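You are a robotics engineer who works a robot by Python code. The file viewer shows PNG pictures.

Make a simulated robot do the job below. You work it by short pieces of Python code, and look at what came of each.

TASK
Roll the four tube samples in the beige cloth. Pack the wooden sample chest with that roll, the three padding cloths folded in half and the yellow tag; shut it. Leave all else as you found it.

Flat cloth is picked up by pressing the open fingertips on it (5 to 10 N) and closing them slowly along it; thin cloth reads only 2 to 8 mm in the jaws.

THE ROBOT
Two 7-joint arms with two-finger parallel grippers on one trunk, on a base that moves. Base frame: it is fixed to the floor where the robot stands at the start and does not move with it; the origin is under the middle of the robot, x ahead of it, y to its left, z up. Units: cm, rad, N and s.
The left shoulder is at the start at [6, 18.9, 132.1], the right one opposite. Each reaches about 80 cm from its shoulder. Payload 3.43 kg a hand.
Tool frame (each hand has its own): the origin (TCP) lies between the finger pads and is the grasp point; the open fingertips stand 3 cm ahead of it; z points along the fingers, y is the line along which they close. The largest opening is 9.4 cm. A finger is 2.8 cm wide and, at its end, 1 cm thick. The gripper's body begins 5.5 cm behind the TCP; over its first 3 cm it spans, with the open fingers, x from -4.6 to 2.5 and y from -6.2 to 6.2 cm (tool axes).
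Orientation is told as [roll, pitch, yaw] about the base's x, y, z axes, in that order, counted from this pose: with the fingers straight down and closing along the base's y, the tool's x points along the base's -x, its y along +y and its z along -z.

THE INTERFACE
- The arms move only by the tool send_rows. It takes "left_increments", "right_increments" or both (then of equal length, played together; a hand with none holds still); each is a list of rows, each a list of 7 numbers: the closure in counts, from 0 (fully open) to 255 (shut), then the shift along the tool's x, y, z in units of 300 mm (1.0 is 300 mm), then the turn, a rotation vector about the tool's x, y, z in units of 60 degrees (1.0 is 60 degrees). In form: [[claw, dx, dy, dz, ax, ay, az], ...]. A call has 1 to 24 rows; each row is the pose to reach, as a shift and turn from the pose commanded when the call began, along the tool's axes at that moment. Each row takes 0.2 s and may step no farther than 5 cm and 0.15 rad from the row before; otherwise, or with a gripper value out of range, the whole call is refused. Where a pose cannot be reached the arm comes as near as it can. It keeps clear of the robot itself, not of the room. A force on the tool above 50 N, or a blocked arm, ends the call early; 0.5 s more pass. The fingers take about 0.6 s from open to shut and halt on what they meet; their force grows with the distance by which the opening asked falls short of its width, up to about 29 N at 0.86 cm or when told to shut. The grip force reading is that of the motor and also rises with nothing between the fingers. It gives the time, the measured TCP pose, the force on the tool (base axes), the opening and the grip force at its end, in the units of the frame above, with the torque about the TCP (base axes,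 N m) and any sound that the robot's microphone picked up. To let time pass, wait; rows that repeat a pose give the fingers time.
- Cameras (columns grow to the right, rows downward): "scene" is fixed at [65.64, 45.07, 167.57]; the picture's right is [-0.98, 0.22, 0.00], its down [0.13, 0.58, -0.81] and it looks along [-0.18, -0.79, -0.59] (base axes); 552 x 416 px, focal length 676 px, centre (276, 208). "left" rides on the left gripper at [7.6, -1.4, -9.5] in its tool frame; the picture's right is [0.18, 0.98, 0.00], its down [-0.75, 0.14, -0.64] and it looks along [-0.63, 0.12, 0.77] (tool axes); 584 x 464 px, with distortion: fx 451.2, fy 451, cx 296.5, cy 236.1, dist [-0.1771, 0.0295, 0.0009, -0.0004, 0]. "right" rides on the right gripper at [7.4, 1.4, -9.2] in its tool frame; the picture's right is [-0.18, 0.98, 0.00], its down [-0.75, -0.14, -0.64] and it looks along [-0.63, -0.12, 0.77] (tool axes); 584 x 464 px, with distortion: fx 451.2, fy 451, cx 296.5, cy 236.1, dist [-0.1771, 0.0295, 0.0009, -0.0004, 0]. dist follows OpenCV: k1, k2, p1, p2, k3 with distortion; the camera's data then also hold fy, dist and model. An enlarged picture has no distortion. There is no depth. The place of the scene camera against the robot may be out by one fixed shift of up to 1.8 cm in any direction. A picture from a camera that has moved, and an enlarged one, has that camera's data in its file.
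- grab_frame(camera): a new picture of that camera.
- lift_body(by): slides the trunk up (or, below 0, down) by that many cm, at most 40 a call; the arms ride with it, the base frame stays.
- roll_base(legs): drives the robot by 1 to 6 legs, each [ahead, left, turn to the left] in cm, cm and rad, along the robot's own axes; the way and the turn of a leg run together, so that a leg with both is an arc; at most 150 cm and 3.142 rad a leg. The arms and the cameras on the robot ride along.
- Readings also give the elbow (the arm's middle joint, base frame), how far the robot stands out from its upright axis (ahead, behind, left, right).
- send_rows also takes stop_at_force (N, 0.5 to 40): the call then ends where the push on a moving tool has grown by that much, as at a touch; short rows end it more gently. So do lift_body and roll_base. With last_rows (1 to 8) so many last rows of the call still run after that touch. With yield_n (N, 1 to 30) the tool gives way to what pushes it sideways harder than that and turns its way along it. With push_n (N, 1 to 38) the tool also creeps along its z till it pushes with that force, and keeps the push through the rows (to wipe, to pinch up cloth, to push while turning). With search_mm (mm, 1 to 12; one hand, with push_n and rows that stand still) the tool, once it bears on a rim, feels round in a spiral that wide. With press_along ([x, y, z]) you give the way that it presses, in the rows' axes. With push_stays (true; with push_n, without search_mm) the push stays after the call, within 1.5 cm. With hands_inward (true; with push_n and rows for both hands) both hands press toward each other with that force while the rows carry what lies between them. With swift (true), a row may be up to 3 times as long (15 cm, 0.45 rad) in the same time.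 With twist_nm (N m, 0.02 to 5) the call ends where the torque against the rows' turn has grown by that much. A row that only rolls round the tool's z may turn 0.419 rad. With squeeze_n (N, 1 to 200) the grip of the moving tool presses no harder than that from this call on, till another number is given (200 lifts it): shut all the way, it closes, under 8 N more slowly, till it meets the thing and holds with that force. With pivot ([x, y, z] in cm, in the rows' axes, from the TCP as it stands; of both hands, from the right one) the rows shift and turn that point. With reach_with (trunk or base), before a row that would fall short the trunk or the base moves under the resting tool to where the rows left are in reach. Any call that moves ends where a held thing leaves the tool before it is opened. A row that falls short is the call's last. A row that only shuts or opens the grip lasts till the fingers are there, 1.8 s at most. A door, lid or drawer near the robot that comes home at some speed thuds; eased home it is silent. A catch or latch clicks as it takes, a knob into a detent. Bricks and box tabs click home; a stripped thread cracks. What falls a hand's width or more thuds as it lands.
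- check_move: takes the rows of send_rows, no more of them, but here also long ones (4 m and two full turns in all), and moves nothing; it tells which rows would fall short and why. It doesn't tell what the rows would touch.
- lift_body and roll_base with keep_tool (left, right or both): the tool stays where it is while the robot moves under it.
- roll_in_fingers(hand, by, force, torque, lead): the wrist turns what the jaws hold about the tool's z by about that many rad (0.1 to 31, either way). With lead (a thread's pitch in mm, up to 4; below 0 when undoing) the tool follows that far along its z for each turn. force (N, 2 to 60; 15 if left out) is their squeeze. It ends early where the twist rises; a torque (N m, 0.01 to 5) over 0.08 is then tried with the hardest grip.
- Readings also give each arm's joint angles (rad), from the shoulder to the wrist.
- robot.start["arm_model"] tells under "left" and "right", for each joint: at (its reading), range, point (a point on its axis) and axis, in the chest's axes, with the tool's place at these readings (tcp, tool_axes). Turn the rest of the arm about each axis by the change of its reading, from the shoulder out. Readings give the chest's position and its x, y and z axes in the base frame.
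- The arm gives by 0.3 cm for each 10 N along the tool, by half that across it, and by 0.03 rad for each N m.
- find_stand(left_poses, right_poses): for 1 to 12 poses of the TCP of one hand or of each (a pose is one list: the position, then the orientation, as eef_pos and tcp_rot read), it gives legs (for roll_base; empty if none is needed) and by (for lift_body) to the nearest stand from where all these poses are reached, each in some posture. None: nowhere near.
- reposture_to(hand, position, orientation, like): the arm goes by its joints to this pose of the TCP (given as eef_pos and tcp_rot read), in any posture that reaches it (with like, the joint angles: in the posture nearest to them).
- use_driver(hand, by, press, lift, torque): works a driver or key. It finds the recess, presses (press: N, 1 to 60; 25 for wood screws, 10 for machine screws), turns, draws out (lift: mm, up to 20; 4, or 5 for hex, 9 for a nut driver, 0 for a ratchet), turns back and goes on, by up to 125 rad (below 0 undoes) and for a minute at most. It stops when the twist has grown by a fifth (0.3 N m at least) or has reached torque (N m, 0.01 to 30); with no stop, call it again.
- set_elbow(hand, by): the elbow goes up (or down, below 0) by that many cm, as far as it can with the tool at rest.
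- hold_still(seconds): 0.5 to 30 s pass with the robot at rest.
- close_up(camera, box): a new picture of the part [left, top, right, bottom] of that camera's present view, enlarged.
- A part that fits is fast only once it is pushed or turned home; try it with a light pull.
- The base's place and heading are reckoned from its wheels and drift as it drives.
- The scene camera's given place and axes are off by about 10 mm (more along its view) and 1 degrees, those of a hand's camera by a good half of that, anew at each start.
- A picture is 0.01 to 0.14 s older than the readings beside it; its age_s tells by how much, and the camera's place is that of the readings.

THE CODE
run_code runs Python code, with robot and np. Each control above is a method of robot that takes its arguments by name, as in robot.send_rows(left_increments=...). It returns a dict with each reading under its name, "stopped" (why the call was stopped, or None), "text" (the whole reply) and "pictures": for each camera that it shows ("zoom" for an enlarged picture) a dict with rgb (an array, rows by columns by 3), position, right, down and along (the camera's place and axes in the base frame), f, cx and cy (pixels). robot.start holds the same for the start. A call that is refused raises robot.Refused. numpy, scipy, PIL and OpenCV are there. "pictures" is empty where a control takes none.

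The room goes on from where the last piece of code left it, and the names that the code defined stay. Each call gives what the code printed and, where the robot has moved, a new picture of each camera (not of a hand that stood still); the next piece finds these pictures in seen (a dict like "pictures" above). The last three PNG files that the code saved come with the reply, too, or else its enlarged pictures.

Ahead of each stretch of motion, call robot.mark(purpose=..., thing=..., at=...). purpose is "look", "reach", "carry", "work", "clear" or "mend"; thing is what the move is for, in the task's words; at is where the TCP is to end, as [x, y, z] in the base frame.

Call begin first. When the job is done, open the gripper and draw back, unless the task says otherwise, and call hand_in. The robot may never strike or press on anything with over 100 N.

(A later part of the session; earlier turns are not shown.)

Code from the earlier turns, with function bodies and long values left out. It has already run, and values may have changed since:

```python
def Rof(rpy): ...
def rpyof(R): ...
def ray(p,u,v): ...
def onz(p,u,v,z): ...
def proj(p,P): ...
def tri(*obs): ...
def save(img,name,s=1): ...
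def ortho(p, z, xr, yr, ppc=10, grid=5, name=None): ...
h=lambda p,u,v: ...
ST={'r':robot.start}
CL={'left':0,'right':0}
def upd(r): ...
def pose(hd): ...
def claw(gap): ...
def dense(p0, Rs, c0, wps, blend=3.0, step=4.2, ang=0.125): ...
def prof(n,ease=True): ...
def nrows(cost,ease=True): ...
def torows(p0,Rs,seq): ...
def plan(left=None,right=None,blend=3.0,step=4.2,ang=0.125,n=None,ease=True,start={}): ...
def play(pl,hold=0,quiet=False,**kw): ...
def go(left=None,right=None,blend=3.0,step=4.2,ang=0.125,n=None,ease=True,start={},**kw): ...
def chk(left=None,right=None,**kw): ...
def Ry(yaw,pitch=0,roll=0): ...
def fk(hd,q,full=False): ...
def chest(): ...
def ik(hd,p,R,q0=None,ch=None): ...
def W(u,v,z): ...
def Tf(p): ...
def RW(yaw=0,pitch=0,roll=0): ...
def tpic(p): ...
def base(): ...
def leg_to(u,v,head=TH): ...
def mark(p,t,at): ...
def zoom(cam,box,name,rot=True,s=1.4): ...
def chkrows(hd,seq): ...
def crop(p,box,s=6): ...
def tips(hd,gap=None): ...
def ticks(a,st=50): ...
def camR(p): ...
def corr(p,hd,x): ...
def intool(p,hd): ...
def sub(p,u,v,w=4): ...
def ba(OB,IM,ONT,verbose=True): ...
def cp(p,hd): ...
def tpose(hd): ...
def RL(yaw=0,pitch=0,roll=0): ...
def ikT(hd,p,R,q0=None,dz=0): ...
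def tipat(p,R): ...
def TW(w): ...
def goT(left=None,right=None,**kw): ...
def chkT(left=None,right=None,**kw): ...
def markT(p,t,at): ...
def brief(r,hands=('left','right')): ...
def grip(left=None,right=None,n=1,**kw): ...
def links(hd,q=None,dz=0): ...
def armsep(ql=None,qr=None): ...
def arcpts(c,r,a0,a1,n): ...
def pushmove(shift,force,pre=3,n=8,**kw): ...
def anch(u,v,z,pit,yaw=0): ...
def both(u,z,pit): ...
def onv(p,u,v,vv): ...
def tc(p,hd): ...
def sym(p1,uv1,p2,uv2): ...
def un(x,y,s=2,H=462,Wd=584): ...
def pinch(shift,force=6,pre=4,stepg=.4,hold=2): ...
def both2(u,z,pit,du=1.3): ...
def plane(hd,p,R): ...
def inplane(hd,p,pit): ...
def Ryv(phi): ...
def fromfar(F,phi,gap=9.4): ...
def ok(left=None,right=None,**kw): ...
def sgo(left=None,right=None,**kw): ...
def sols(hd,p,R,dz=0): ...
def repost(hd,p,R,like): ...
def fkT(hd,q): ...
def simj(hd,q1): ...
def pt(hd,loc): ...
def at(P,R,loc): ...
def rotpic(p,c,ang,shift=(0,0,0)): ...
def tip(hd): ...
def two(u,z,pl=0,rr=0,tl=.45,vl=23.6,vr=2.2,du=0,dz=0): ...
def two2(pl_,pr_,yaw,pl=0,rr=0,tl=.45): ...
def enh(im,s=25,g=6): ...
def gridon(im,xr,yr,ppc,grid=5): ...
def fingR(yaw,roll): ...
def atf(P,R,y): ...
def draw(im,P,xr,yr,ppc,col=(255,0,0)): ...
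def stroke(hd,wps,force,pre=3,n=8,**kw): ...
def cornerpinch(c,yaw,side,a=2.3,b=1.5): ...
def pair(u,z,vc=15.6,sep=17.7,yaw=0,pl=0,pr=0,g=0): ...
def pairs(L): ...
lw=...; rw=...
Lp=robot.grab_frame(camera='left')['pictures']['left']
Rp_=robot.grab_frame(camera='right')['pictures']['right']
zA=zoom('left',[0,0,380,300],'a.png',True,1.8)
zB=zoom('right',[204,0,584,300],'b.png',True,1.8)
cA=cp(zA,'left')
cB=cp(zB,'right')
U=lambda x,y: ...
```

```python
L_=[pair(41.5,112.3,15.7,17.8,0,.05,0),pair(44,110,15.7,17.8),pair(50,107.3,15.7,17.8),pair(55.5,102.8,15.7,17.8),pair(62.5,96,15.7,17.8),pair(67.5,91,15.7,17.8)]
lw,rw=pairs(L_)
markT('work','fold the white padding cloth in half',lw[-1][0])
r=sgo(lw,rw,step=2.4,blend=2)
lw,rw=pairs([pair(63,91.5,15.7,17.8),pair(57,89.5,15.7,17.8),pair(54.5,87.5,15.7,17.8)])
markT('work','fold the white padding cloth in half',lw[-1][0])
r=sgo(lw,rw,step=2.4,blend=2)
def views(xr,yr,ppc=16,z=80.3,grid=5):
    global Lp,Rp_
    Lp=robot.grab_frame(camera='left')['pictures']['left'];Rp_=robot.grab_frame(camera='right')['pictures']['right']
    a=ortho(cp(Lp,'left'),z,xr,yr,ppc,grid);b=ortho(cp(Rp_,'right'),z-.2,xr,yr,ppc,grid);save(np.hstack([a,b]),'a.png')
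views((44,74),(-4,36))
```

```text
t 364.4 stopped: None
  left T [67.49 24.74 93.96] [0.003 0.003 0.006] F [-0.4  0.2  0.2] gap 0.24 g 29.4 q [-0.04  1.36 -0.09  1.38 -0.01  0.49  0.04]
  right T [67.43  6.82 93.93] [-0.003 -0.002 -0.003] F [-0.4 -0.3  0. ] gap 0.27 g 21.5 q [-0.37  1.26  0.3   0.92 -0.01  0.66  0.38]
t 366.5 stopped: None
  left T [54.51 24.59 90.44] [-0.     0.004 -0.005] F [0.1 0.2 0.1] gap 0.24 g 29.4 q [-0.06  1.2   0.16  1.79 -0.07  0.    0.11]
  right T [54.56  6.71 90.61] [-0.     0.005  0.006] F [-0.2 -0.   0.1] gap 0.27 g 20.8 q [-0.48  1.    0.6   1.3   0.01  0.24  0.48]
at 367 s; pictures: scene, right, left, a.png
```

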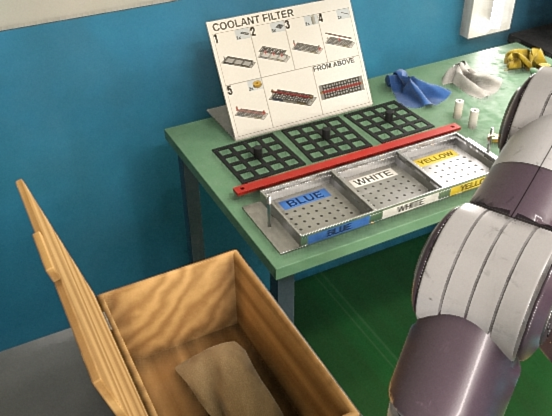

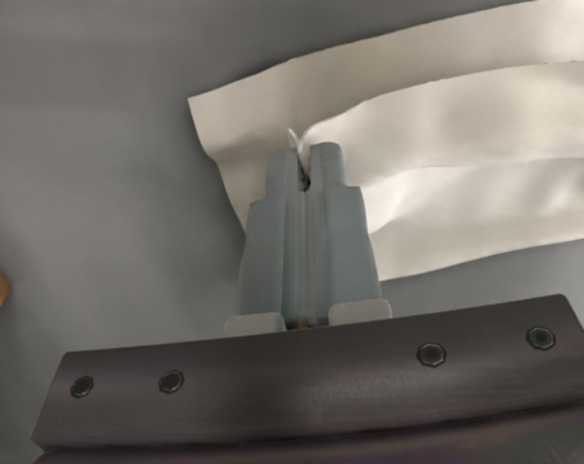

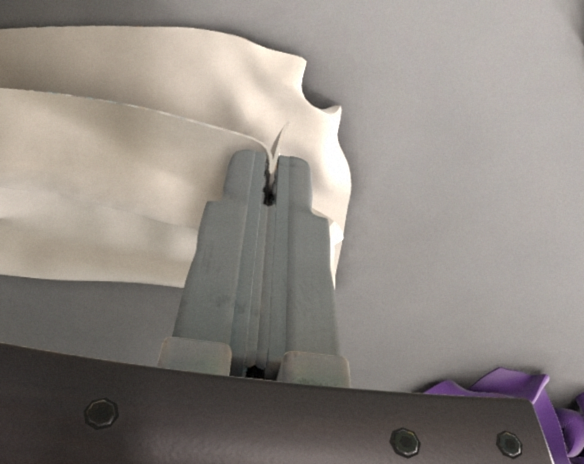

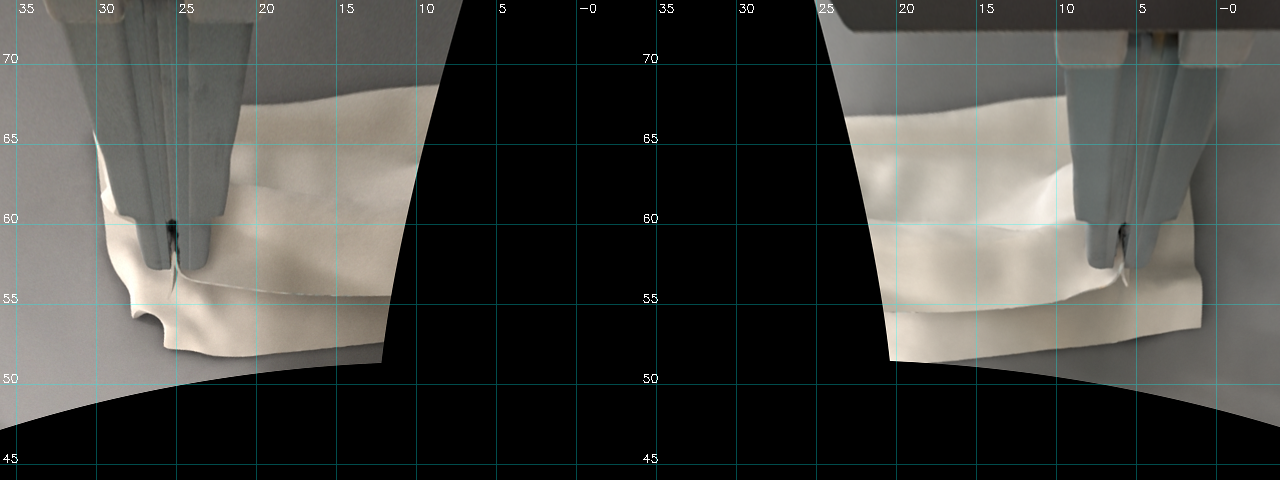

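```python
R0_=RL(0.04)
markT('work','fold the white padding cloth in half',[53.6,23.6,83.9])
r=sgo([(tipat([53.5,23.7,83],R0_),R0_,0),(tipat([53.6,23.6,80.95],R0_),R0_,0)],[(tipat([54.0,5.9,82.8],R0_),R0_,0),(tipat([54.1,5.8,80.7],R0_),R0_,0)],blend=1,step=2.2)
r=grip(left=0.75,right=0.75)
markT('clear','white padding cloth',[53.5,29.5,84])
r=sgo([(tipat([53.5,29.6,80.9],R0_),R0_,.75),(tipat([53.3,29.8,83],R0_),R0_,2),(tipat([52.5,26.0,85.5],R0_),R0_,4.2)],
      [(tipat([54.6,0.2,80.65],R0_),R0_,.75),(tipat([54.4,0,83],R0_),R0_,2),(tipat([53.5,4.5,85.5],R0_),R0_,4.2)],blend=.8,step=2.2)
views((44,74),(-4,36))
```

```text
t 368.2 stopped: None
  left T [53.64 23.69 83.92] [-0.002 -0.007  0.041] F [-0.4  0.2  0.4] gap 0.24 g 28.9 q [-0.08  1.22  0.55  1.37  0.02  0.    0.09]
  right T [54.15  5.85 83.7 ] [-0.002  0.     0.037] F [-0.4 -0.2  0.2] gap 0.27 g 21.5 q [-0.47  1.25  0.58  1.13 -0.    0.18  0.44]
t 369.2 stopped: None
  left T [53.64 23.62 83.98] [-0.002 -0.005  0.041] F [-0.2  0.6  0.8] gap 0.68 g 0.0 q [-0.09  1.26  0.45  1.44  0.02 -0.02  0.1 ]
  right T [54.09  5.83 83.65] [-0.002  0.001  0.037] F [-0.2 -0.1  0.1] gap 0.71 g 0.0 q [-0.47  1.25  0.58  1.13 -0.    0.18  0.44]
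t 371.2 stopped: None
  left T [52.49 26.04 88.49] [ 0.    -0.002  0.037] F [-0.1  0.5  0.5] gap 4.22 g 0.0 q [-0.01  1.    0.67  1.46 -0.02  0.    0.07]
  right T [53.47  4.48 88.52] [ 0.002 -0.005  0.044] F [-0.5 -0.2  0.1] gap 4.22 g 0.0 q [-0.44  1.05  0.64  1.3  -0.    0.14  0.41]
at 371 s; pictures: scene, right, left, a.png
```

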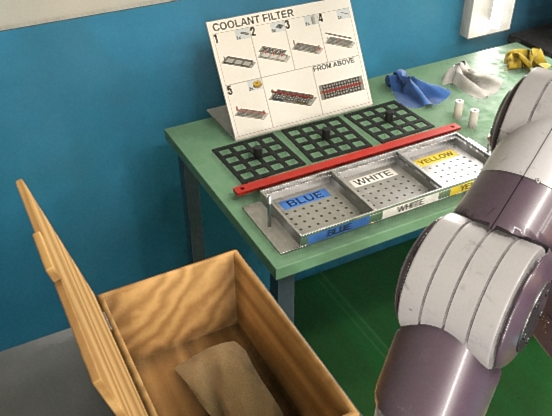

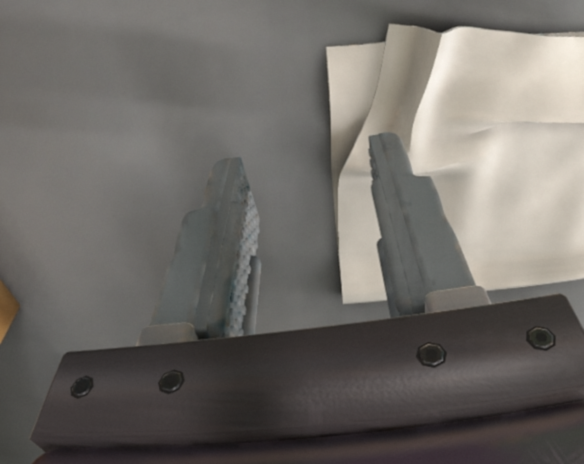

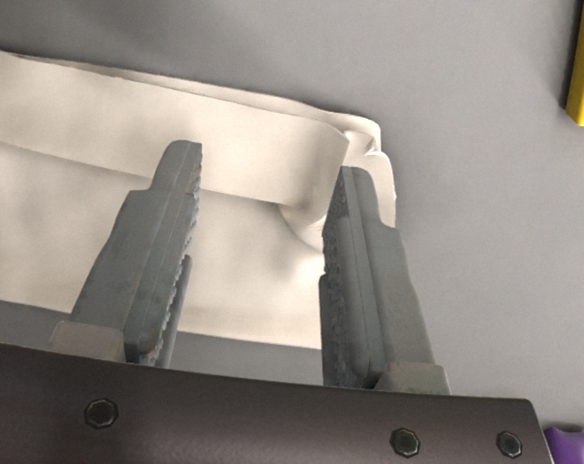

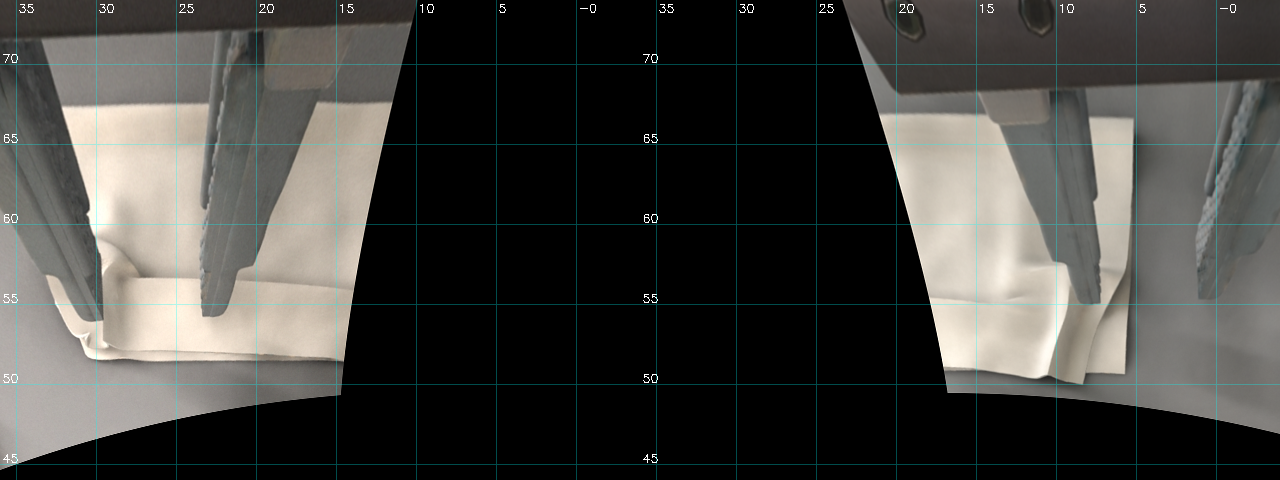

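```python
R0_=RL(0.0)
gl=np.array([65.5,29.2,83.9]);gr=np.array([64.7,8.7,83.65])
markT('reach','folded white padding cloth',gl)
lw=[(gl+[-2,0,3.5],R0_,4.4),(gl+[0,0,1.4],R0_,4.4)];rw=[(gr+[-2,0,3.5],R0_,4.4),(gr+[0,0,1.4],R0_,4.4)]
print(ok([(gl,R0_,4.4)],[(gr-[0,0,.7],R0_,4.4)]))
r=sgo(lw,rw,blend=2)
def foot(xl,yl,xr_,yr_,ppc=36,z=80.4):
    global Lp,Rp_
    Lp=robot.grab_frame(camera='left')['pictures']['left'];Rp_=robot.grab_frame(camera='right')['pictures']['right']
    a=ortho(cp(Lp,'left'),z,xl,yl,ppc,1);b=ortho(cp(Rp_,'right'),z-.2,xr_,yr_,ppc,1)
    for im_,hd,xr,yr in ((a,'left',xl,yl),(b,'right',xr_,yr_)):
        g_=ST['r'][hd+'_finger_gap']/2
        for y0,y1 in ((g_,g_+1),(-g_,-g_-1)): draw(im_,[pt(hd,[x_,y_,3]) for x_,y_ in ((-1.3,y0),(1.3,y0),(1.3,y1),(-1.3,y1))],xr,yr,ppc)
    save(np.hstack([a,b]),'a.png')
foot((58,73),(20,38),(57,72),(0,18))
```

```text
True
t 372.7 stopped: None
  left T [65.45 29.25 85.3 ] [0.003 0.005 0.006] F [-0.2  0.5  0.1] gap 4.22 g 0.1 q [ 0.06  1.42  0.34  0.94 -0.01  0.45 -0.05]
  right T [64.66  8.71 85.  ] [-0.003  0.002  0.004] F [-0.3 -0.2  0. ] gap 4.22 g 0.1 q [-0.42  1.55  0.26  0.73 -0.    0.61  0.43]
at 373 s; pictures: scene, right, left, a.png
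```

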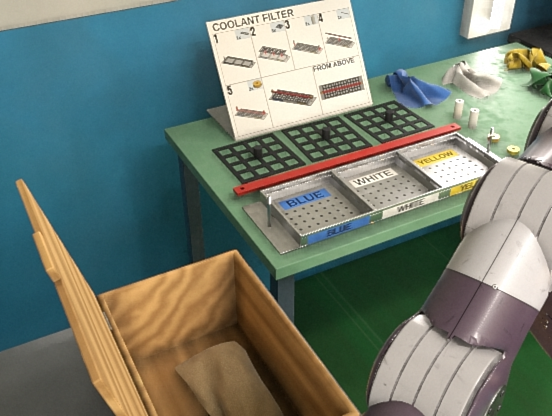

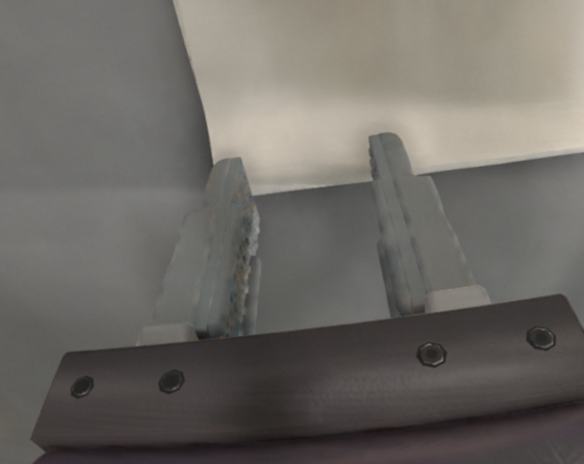

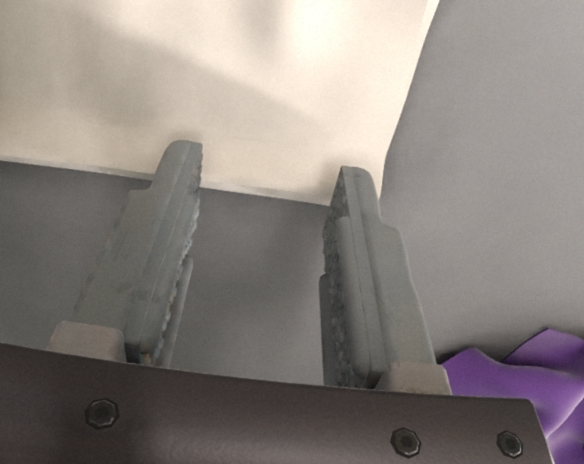

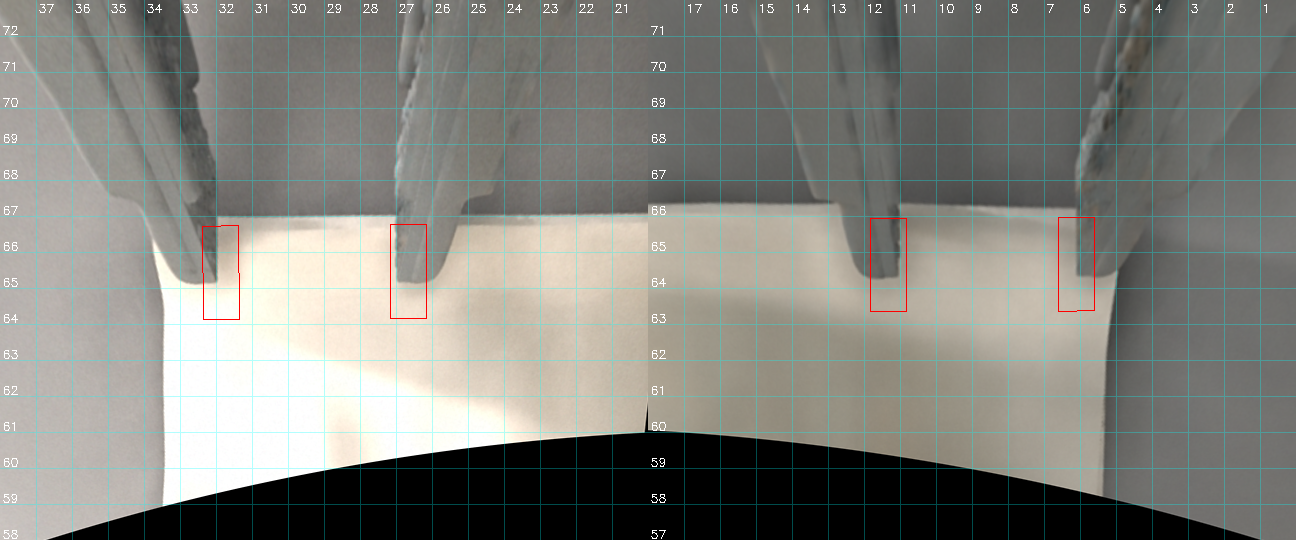

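```python
gl=np.array([65.0,29.8,83.95]);gr=np.array([64.25,8.95,83.7])
r=sgo([(gl,R0_,4.65)],[(gr,R0_,4.65)],n=3)
markT('work','pinch the folded white padding cloth',gl-[0,2,.5])
r=pinch({'left':[0,-2.0,0],'right':[0,2.0,0]},pre=3,force=7,stepg=.38);print(armsep())
```

```text
t 373.8 stopped: None
  left T [65.04 29.79 83.9 ] [ 0.     0.    -0.003] F [0.1 0.2 0.5] gap 4.62 g 0.1 q [ 0.07  1.45  0.34  0.91  0.    0.44 -0.08]
  right T [64.41  8.97 83.75] [ 0.004 -0.002 -0.005] F [-0.4 -0.1  0.2] gap 4.52 g 0.1 q [-0.43  1.59  0.25  0.7   0.    0.6   0.44]
t 377.5 stopped: None
  left T [65.13 27.84 83.49] [ 0.002 -0.002  0.   ] F [-0.6  1.6  7.4] gap 0.37 g 29.5 q [ 0.03  1.48  0.33  0.89 -0.    0.44 -0.03]
  right T [64.38 10.89 82.98] [ 0.002 -0.007 -0.005] F [ 0.1 -1.8  7. ] gap 0.0 g 5.8 q [-0.46  1.69  0.18  0.61 -0.    0.66  0.48]
(np.float64(16.9), array([65., 28., 84.]), array([64., 11., 83.]))
at 378 s; pictures: scene, right, left
```

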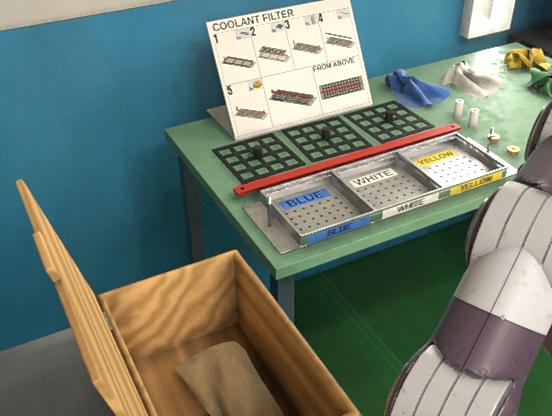

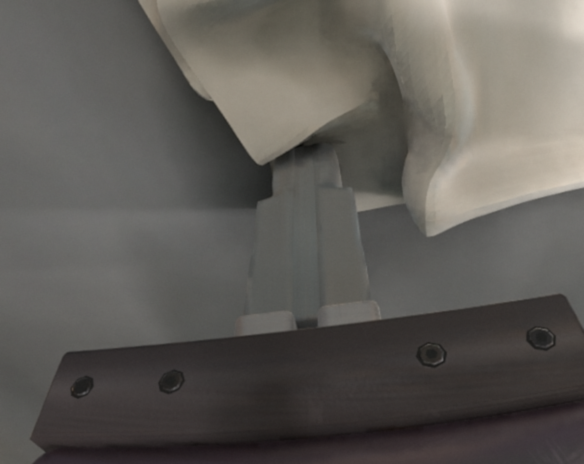

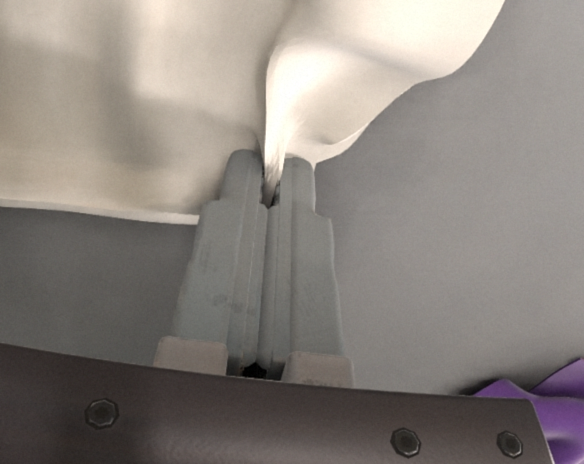

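```python
markT('mend','folded white padding cloth',[64.4,6.7,83])
r=pushmove({'right':[0,-4.2,0]},4,pre=1,n=6)
pr0,_=tpose('right');Rb=fingR(0,-.008)
r=sgo(None,[(pr0+[0,0,1.2],R0_,0),([63.4,9.2,85.0],Rb,5.0)],blend=.5,step=2,n=5)
foot((58,73),(20,38),(57,72),(0,18))
```

```text
t 379.5 stopped: None
  right T [64.35  6.78 83.03] [ 0.007 -0.007 -0.005] F [-0.7  0.9  4.6] gap 0.0 g 6.3 q [-0.38  1.58  0.28  0.72  0.01  0.56  0.39]
t 380.7 stopped: None
  right T [63.38  9.18 84.85] [-0.017  0.003  0.   ] F [-0.4 -0.3  0.2] gap 5.0 g 0.1 q [-0.44  1.52  0.29  0.76 -0.03  0.58  0.48]
at 381 s; pictures: scene, right, a.png
```

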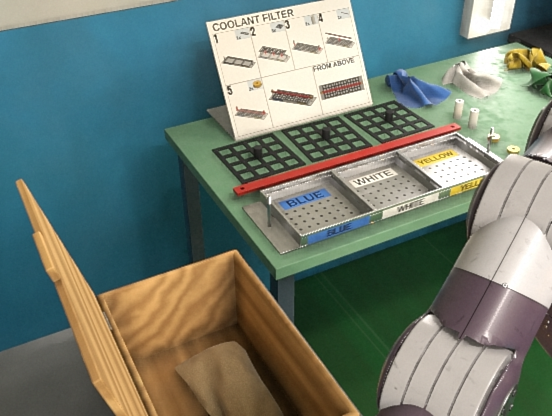

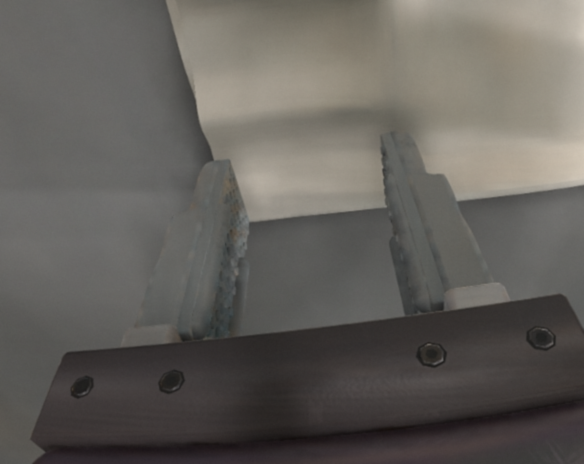

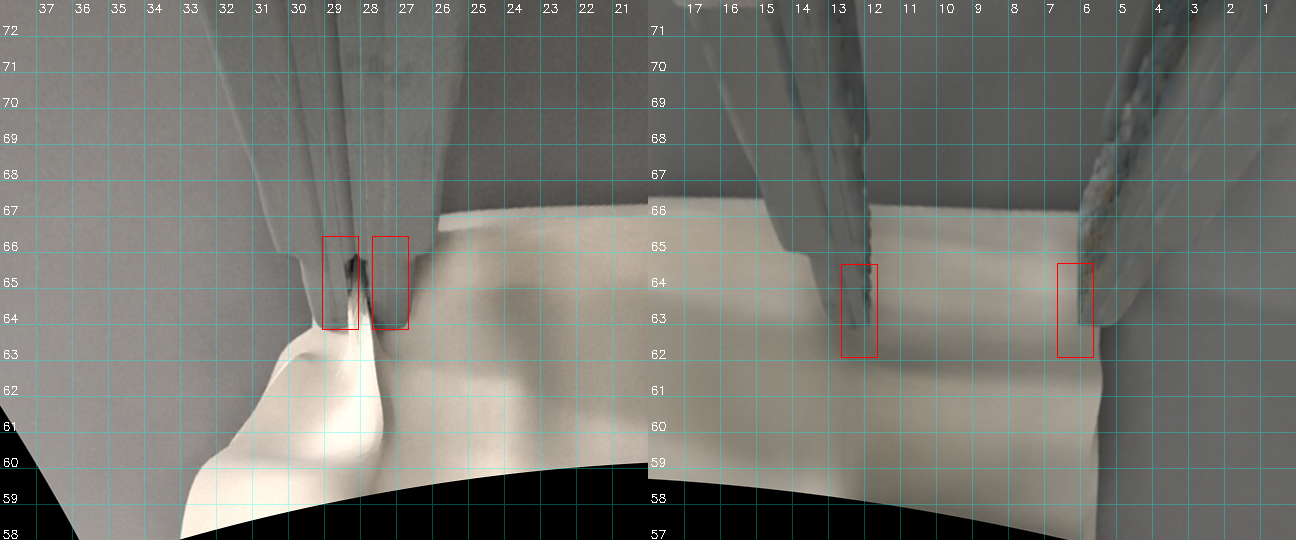

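```python
Rb=fingR(0,-.008)
r=sgo(None,[([63.5,9.45,83.6],Rb,5.0)],n=2)
markT('work','pinch the folded white padding cloth',[63.5,11.4,83.1])
r=pinch({'right':[0,2.0,0]},pre=4,force=9,stepg=.38);print(armsep())
```

```text
t 381.6 stopped: None
  right T [63.53  9.41 83.58] [-0.005  0.002  0.   ] F [-0.3 -0.   0.3] gap 5.0 g 0.1 q [-0.44  1.58  0.26  0.71 -0.01  0.59  0.46]
t 385.7 stopped: None
  right T [63.6  11.41 82.98] [-0.004 -0.002 -0.003] F [-0.4 -2.6  9.4] gap 0.44 g 28.9 q [-0.48  1.68  0.19  0.62 -0.01  0.65  0.5 ]
(np.float64(16.4), array([ 65.,  28., 104.]), array([ 63.,  12., 103.]))
at 386 s; pictures: scene, right
```

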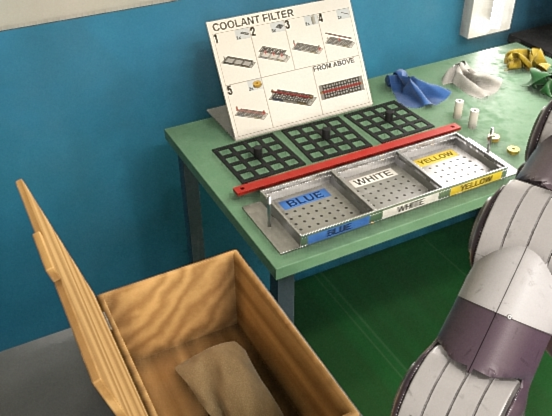

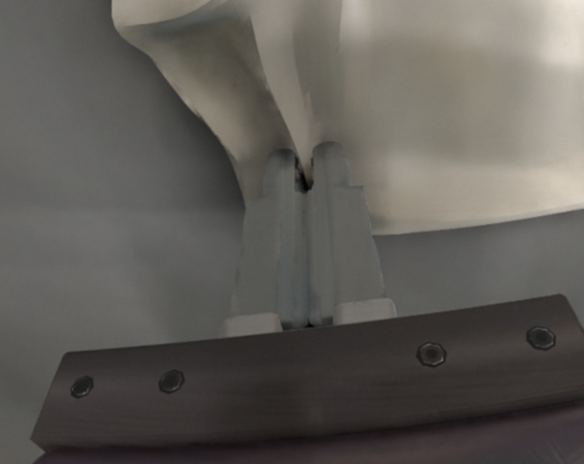

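```python
def pair2(u,z,vc,sep,pit=0,du=0,g=0,yaw=0):
    R_=RL(yaw,pit);return (tipat([u+du/2,vc+sep/2,z],R_),R_,g),(tipat([u-du/2,vc-sep/2,z],R_),R_,g)
lw,rw=pairs([pair2(63.5,84.5,19.5,16.5,0,1.5),pair2(57,97,17,16.5,0,1.5),pair2(51,111,8,16.5,-.1,1.4),pair2(48,114,-.4,16.5,-.1,1.4)])
markT('carry','folded white padding cloth to the chest',lw[-1][0])
r=sgo(lw,rw,step=3.4,blend=3);print(armsep())
r=upd(robot.hold_still(seconds=0.5))
Lp=robot.grab_frame(camera='left')['pictures']['left'];Rp_=robot.grab_frame(camera='right')['pictures']['right']
save(np.hstack([Lp['rgb'][::-1,::-1],Rp_['rgb'][::-1,::-1]]),'a.png',1.2);print(base(),Tf([*base()[:2],0]))
```

```text
t 390.5 stopped: None
  left T [ 48.27   7.94 116.78] [-0.005 -0.1    0.002] F [-0.3  0.5  0.1] gap 0.37 g 29.0 q [-0.61  0.16  0.51  1.94 -0.12  0.46  0.71]
  right T [ 47.16  -8.72 116.71] [-0.002 -0.096  0.004] F [-0.5 -0.1  0.1] gap 0.41 g 28.5 q [-0.11 -0.05  0.6   2.15 -0.04  0.34  0.15]
(np.float64(16.7), array([ 48.,   8., 117.]), array([ 47.,  -9., 117.]))
[11.51  10.99   0.262] [13.971  7.62   0.   ]
at 391 s; pictures: scene, right, left, a.png
```

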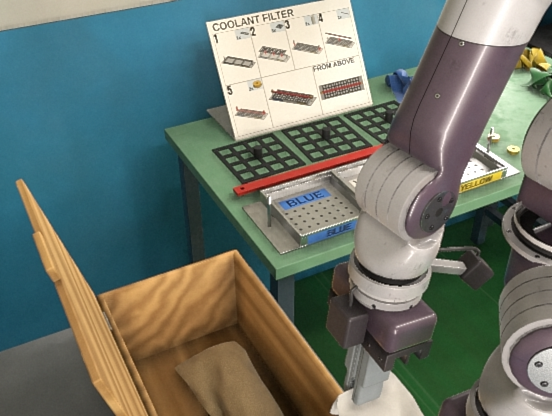

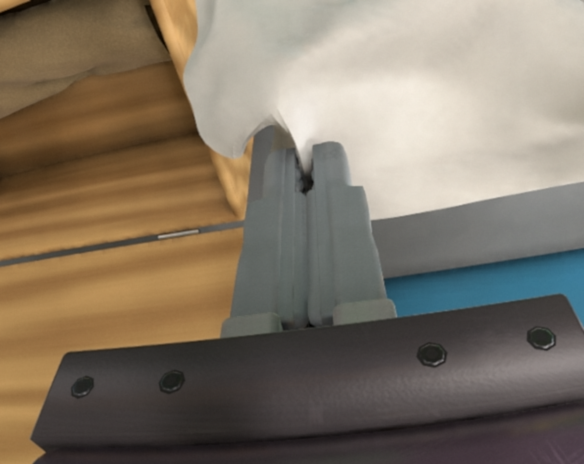

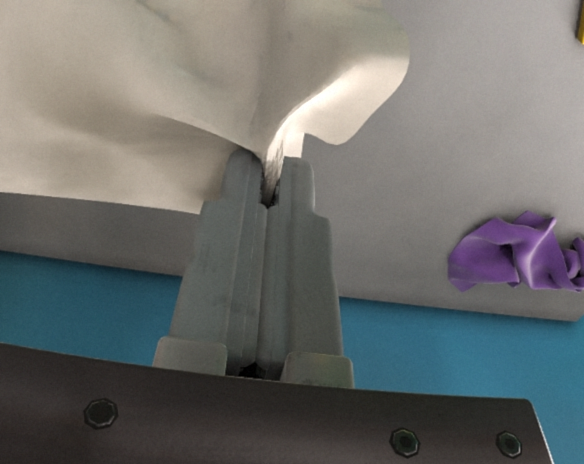

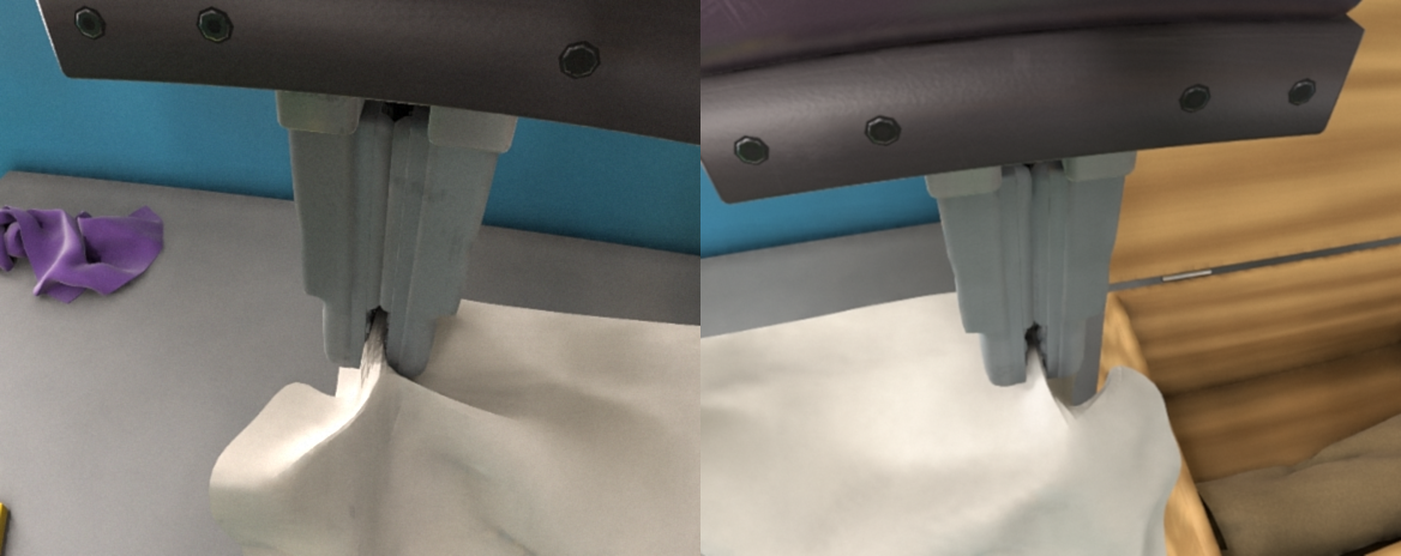

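```python
markT('carry','folded white padding cloth to the chest',[48,-26.7,116.8])
r=upd(robot.roll_base(legs=[leg_to(14,-27.0)]));brief(r);print(Tf([*base()[:2],0]),base())
Lp=robot.grab_frame(camera='left')['pictures']['left'];Rp_=robot.grab_frame(camera='right')['pictures']['right']
save(np.hstack([Lp['rgb'][::-1,::-1],Rp_['rgb'][::-1,::-1]]),'a.png',1.2)
zs=zoom('scene',[100,150,452,416],'b.png',False,1.6)
```

```text
t 393.9 stopped: None
  left T [ 48.3  -26.75 116.77] [-0.003 -0.1   -0.01 ] F [-0.2  0.3  0.4] gap 0.37 g 28.6 q [-0.61  0.16  0.51  1.94 -0.12  0.46  0.71]
  right T [ 47.01 -43.4  116.7 ] [ 0.    -0.096 -0.008] F [-0.5 -0.2  0. ] gap 0.41 g 29.0 q [-0.11 -0.05  0.6   2.15 -0.04  0.34  0.15]
[ 14.027 -26.985   0.   ] [ 20.56  -22.41    0.263]
at 394 s; pictures: scene, right, left, a.png, b.png
```

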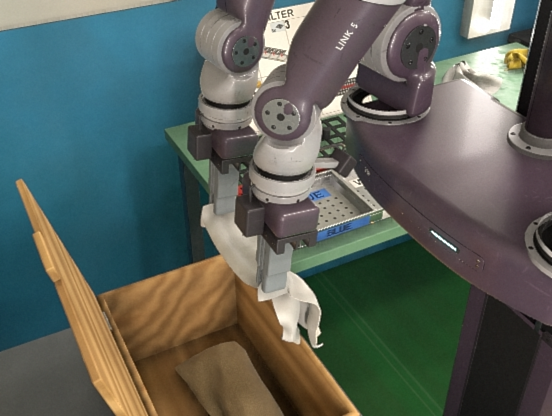

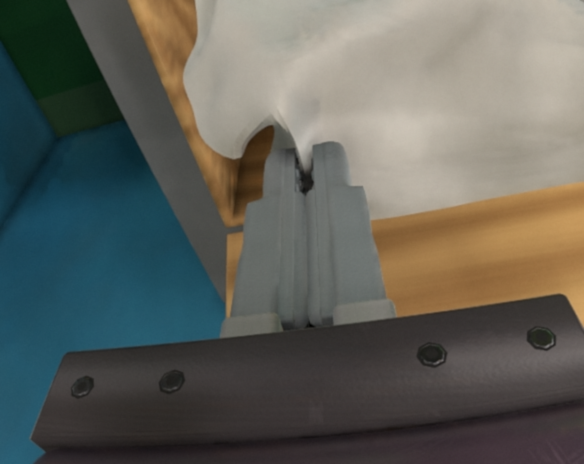

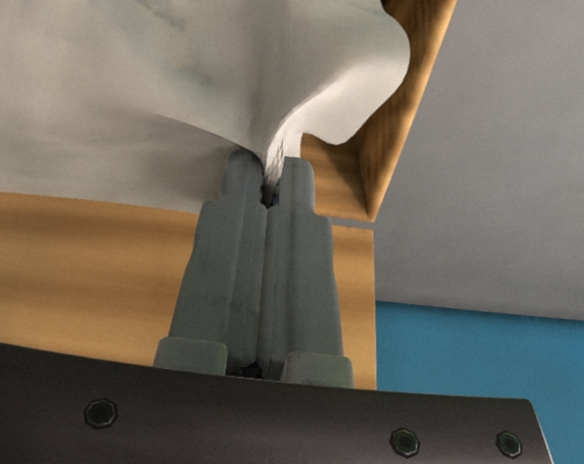

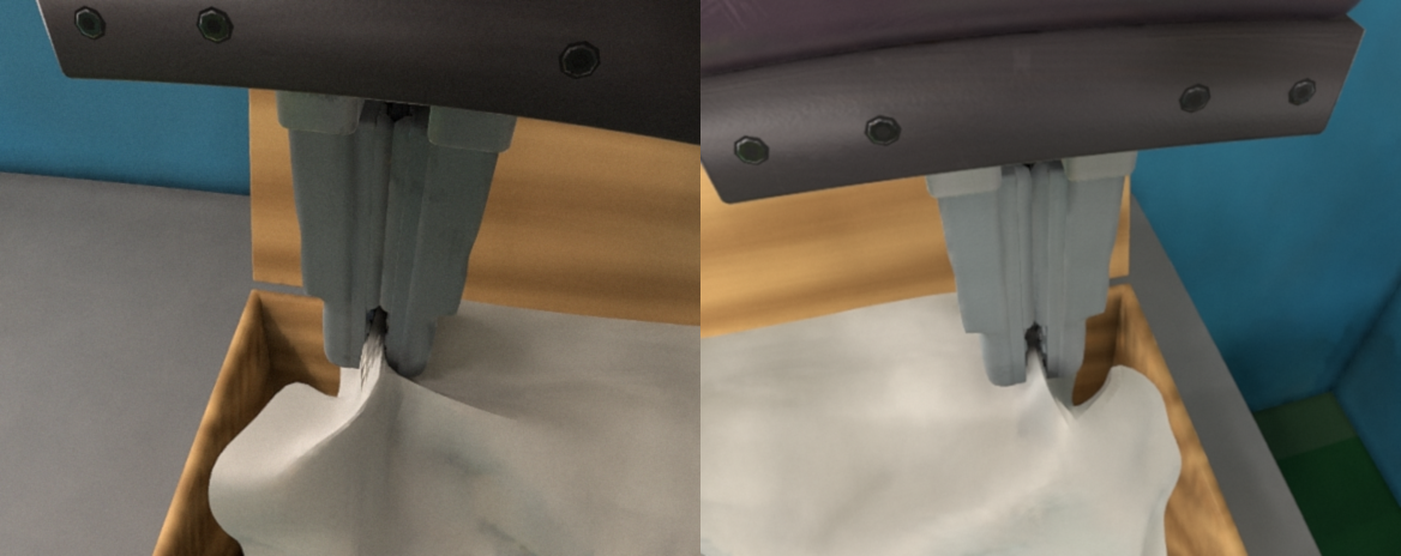

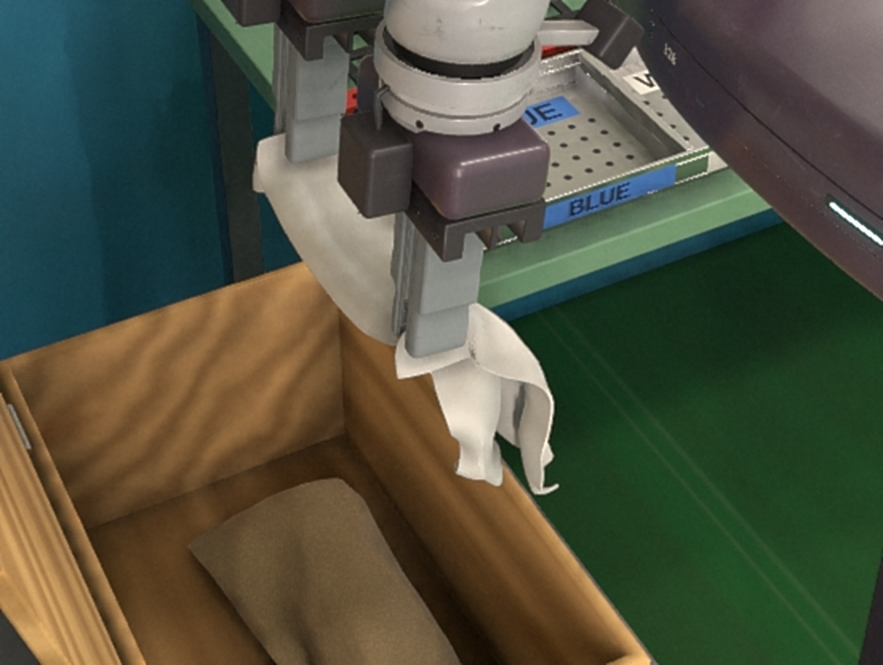

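```python
print(onz(cp(Lp,'left'),373,220,97).round(1),onz(cp(Lp,'left'),457,2,97).round(1),onz(cp(Rp_,'right'),227,226,97).round(1),onz(cp(Rp_,'right'),129,2,97).round(1))
vc=-35.05
L_=[pair2(50.2,108,vc,16.5,-.1,1.4),pair2(50.3,98,vc,16.5,-.12,1.4),pair2(53.3,93.5,vc,16.5,-.15,1.4),pair2(56.8,88.5,vc,16.5,-.18,1.4),pair2(58.8,83.2,vc,16.5,-.18,1.4)]
lw,rw=pairs(L_);print(ok(lw,rw,step=2.6))
for w in range(5):
    ql=ikT('left',lw[w][0],lw[w][1],[-.6,.7,.4,1.8,0,.3,.6])[0];qr=ikT('right',rw[w][0],rw[w][1],[-.1,.7,.4,1.8,0,.3,.1])[0];print(ql.round(2),qr.round(2),armsep(ql,qr)[0])
print(links('left',ql).round(0),links('right',qr).round(0))
```

```text
[ 64.2 -16.6  97. ] [ 45.5 -16.6  97. ] [ 64.3 -53.2  97. ] [ 43.8 -53.7  97. ]
True
[-0.58  0.44  0.38  1.94 -0.19  0.3   0.76] [-0.1   0.3   0.45  2.17 -0.09  0.12  0.18] 16.6
[-0.58  0.5   0.85  1.55 -0.44  0.16  1.02] [-0.1   0.6   0.58  2.01  0.07 -0.18  0.03] 16.6
[-0.55  0.63  0.95  1.29 -0.51  0.16  1.05] [-0.09  0.78  0.58  1.84  0.07 -0.21  0.02] 16.6
[-0.51  0.86  0.91  1.08 -0.57  0.16  1.07] [-0.09  0.98  0.54  1.64  0.08 -0.21  0.01] 16.6
[-0.48  1.54 -0.14  1.59  1.57 -0.08 -1.08] [-0.08  1.2   0.47  1.46  0.09 -0.17 -0.01] 16.6
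[[ 20.  -8. 133.]
 [ 34. -16. 133.]
 [ 48. -23. 132.]
 [ 53. -25. 124.]
 [ 55. -27. 106.]
 [ 59. -27.  86.]] [[ 20. -46. 133.]
 [ 35. -45. 138.]
 [ 50. -44. 133.]
 [ 54. -43. 125.]
 [ 54. -43. 106.]
 [ 58. -43.  86.]]
at 394 s; pictures: scene
```

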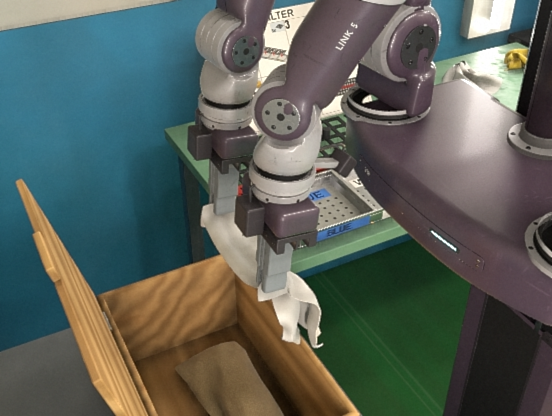

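```python
markT('carry','folded white padding cloth into the chest',lw[-1][0])
r=sgo(lw,rw,step=2.8,blend=2);print(armsep())
zs=zoom('scene',[100,190,400,416],'b.png',False,1.6)
```

```text
t 397.2 stopped: None
  left T [ 58.98 -26.75  86.14] [-0.005 -0.178  0.001] F [-0.1 -0.1  0. ] gap 0.37 g 29.0 q [-0.48  1.13  0.74  0.98 -0.56  0.15  1.03]
  right T [ 57.66 -43.22  86.14] [ 0.002 -0.182  0.001] F [-0.3 -0.1  0.4] gap 0.41 g 29.6 q [-0.08  0.89  1.18  0.86 -0.35  0.04  0.43]
(np.float64(16.6), array([ 59., -27.,  86.]), array([ 58., -43.,  86.]))
at 397 s; pictures: scene, right, left, b.png
```

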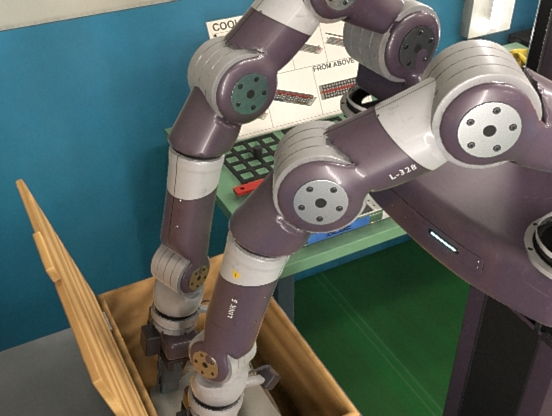

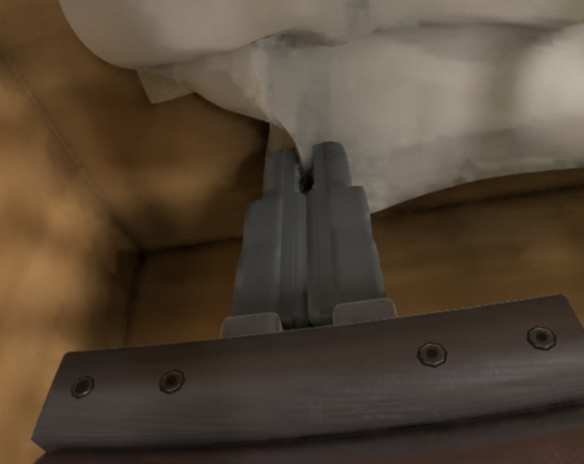

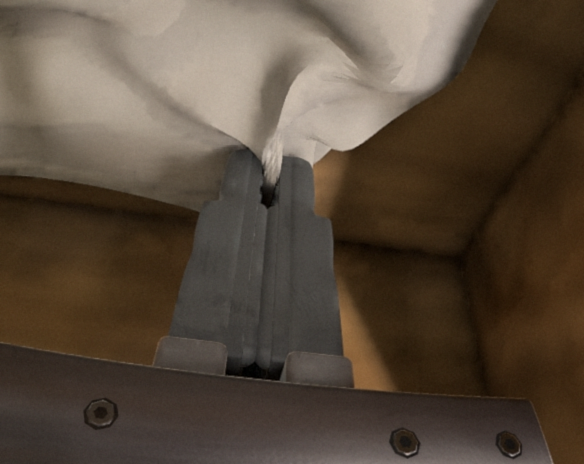

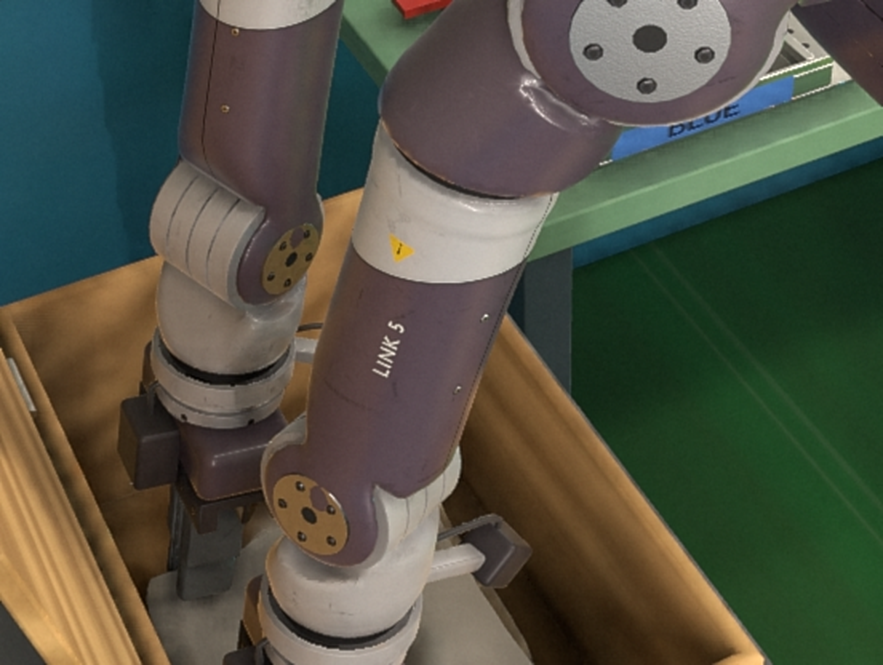

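```python
def stroke2(lw,rw,force,pre=2,n=6,**kw):
    pl=plan(left=TW(lw),right=TW(rw),n=n,step=1.5,blend=.5);a={}
    for hd,(p0,Rs,seq) in pl.items(): a[hd+'_increments']=[[CL[hd],0,0,0,0,0,0]]*pre+torows(p0,Rs,seq)
    r=upd(robot.send_rows(**a,push_n=force,press_along=[float(x) for x in Rs.T@[0,0,-1.]],**kw))
    for hd,(p0,Rs,seq) in pl.items(): CL[hd]=seq[-1][2]
    brief(r);return r
lw,rw=pairs([pair2(59.5,82.0,vc,16.5,-.18,1.4)]);r=sgo(lw,rw,n=3)
markT('clear','white padding cloth',[59.7,-25.5,85])
lw,rw=pairs([pair2(59.5,82.0,vc,19.3,-.18,1.4,g=4.2)]);r=stroke2(lw,rw,2.5,pre=2,n=6)
lw,rw=pairs([pair2(59,87,vc,19.3,-.15,1.4,g=4.2),pair2(54,99,vc,19.3,-.05,1.0,g=4.2),pair2(50,104,vc,19.3,0,0.8,g=4.2)])
r=sgo(lw,rw,blend=2)
views((38,68),(-57,-13),14,84)
zs=zoom('scene',[100,190,400,416],'b.png',False,1.6)
```

```text
t 398.2 stopped: None
  left T [ 59.72 -26.82  84.93] [ 0.003 -0.18   0.001] F [-0.1  0.4  0.8] gap 0.37 g 29.2 q [-0.48  1.21  0.68  0.94 -0.53  0.17  1.  ]
  right T [ 58.31 -43.34  85.07] [ 0.002 -0.182  0.001] F [ 0.4 -0.4  3.3] gap 0.44 g 29.0 q [-0.08  0.96  1.12  0.85 -0.34  0.04  0.41]
t 400.2 stopped: None
  left T [ 59.58 -25.4   84.62] [ 0.002 -0.18  -0.001] F [-0.4  0.3  0.2] gap 4.22 g 0.2 q [-0.45  1.19  0.72  0.94 -0.57  0.15  1.01]
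  right T [ 58.17 -44.71  84.71] [-0.    -0.174 -0.003] F [-0.3  0.2  0.4] gap 4.22 g 0.0 q [-0.04  0.99  1.07  0.88 -0.34  0.02  0.37]
t 402.3 stopped: None
  left T [ 50.4  -25.31 107.  ] [-0.003  0.    -0.003] F [-0.3  0.4  0.1] gap 4.22 g 0.1 q [-0.51  0.48  0.53  1.8   0.01  0.32  0.51]
  right T [ 49.52 -44.58 107.03] [-0.005 -0.007 -0.001] F [-0.3 -0.1  0.3] gap 4.22 g 0.0 q [-0.05  0.25  0.79  1.86 -0.03  0.24  0.08]
at 402 s; pictures: scene, right, left, a.png, b.png
```

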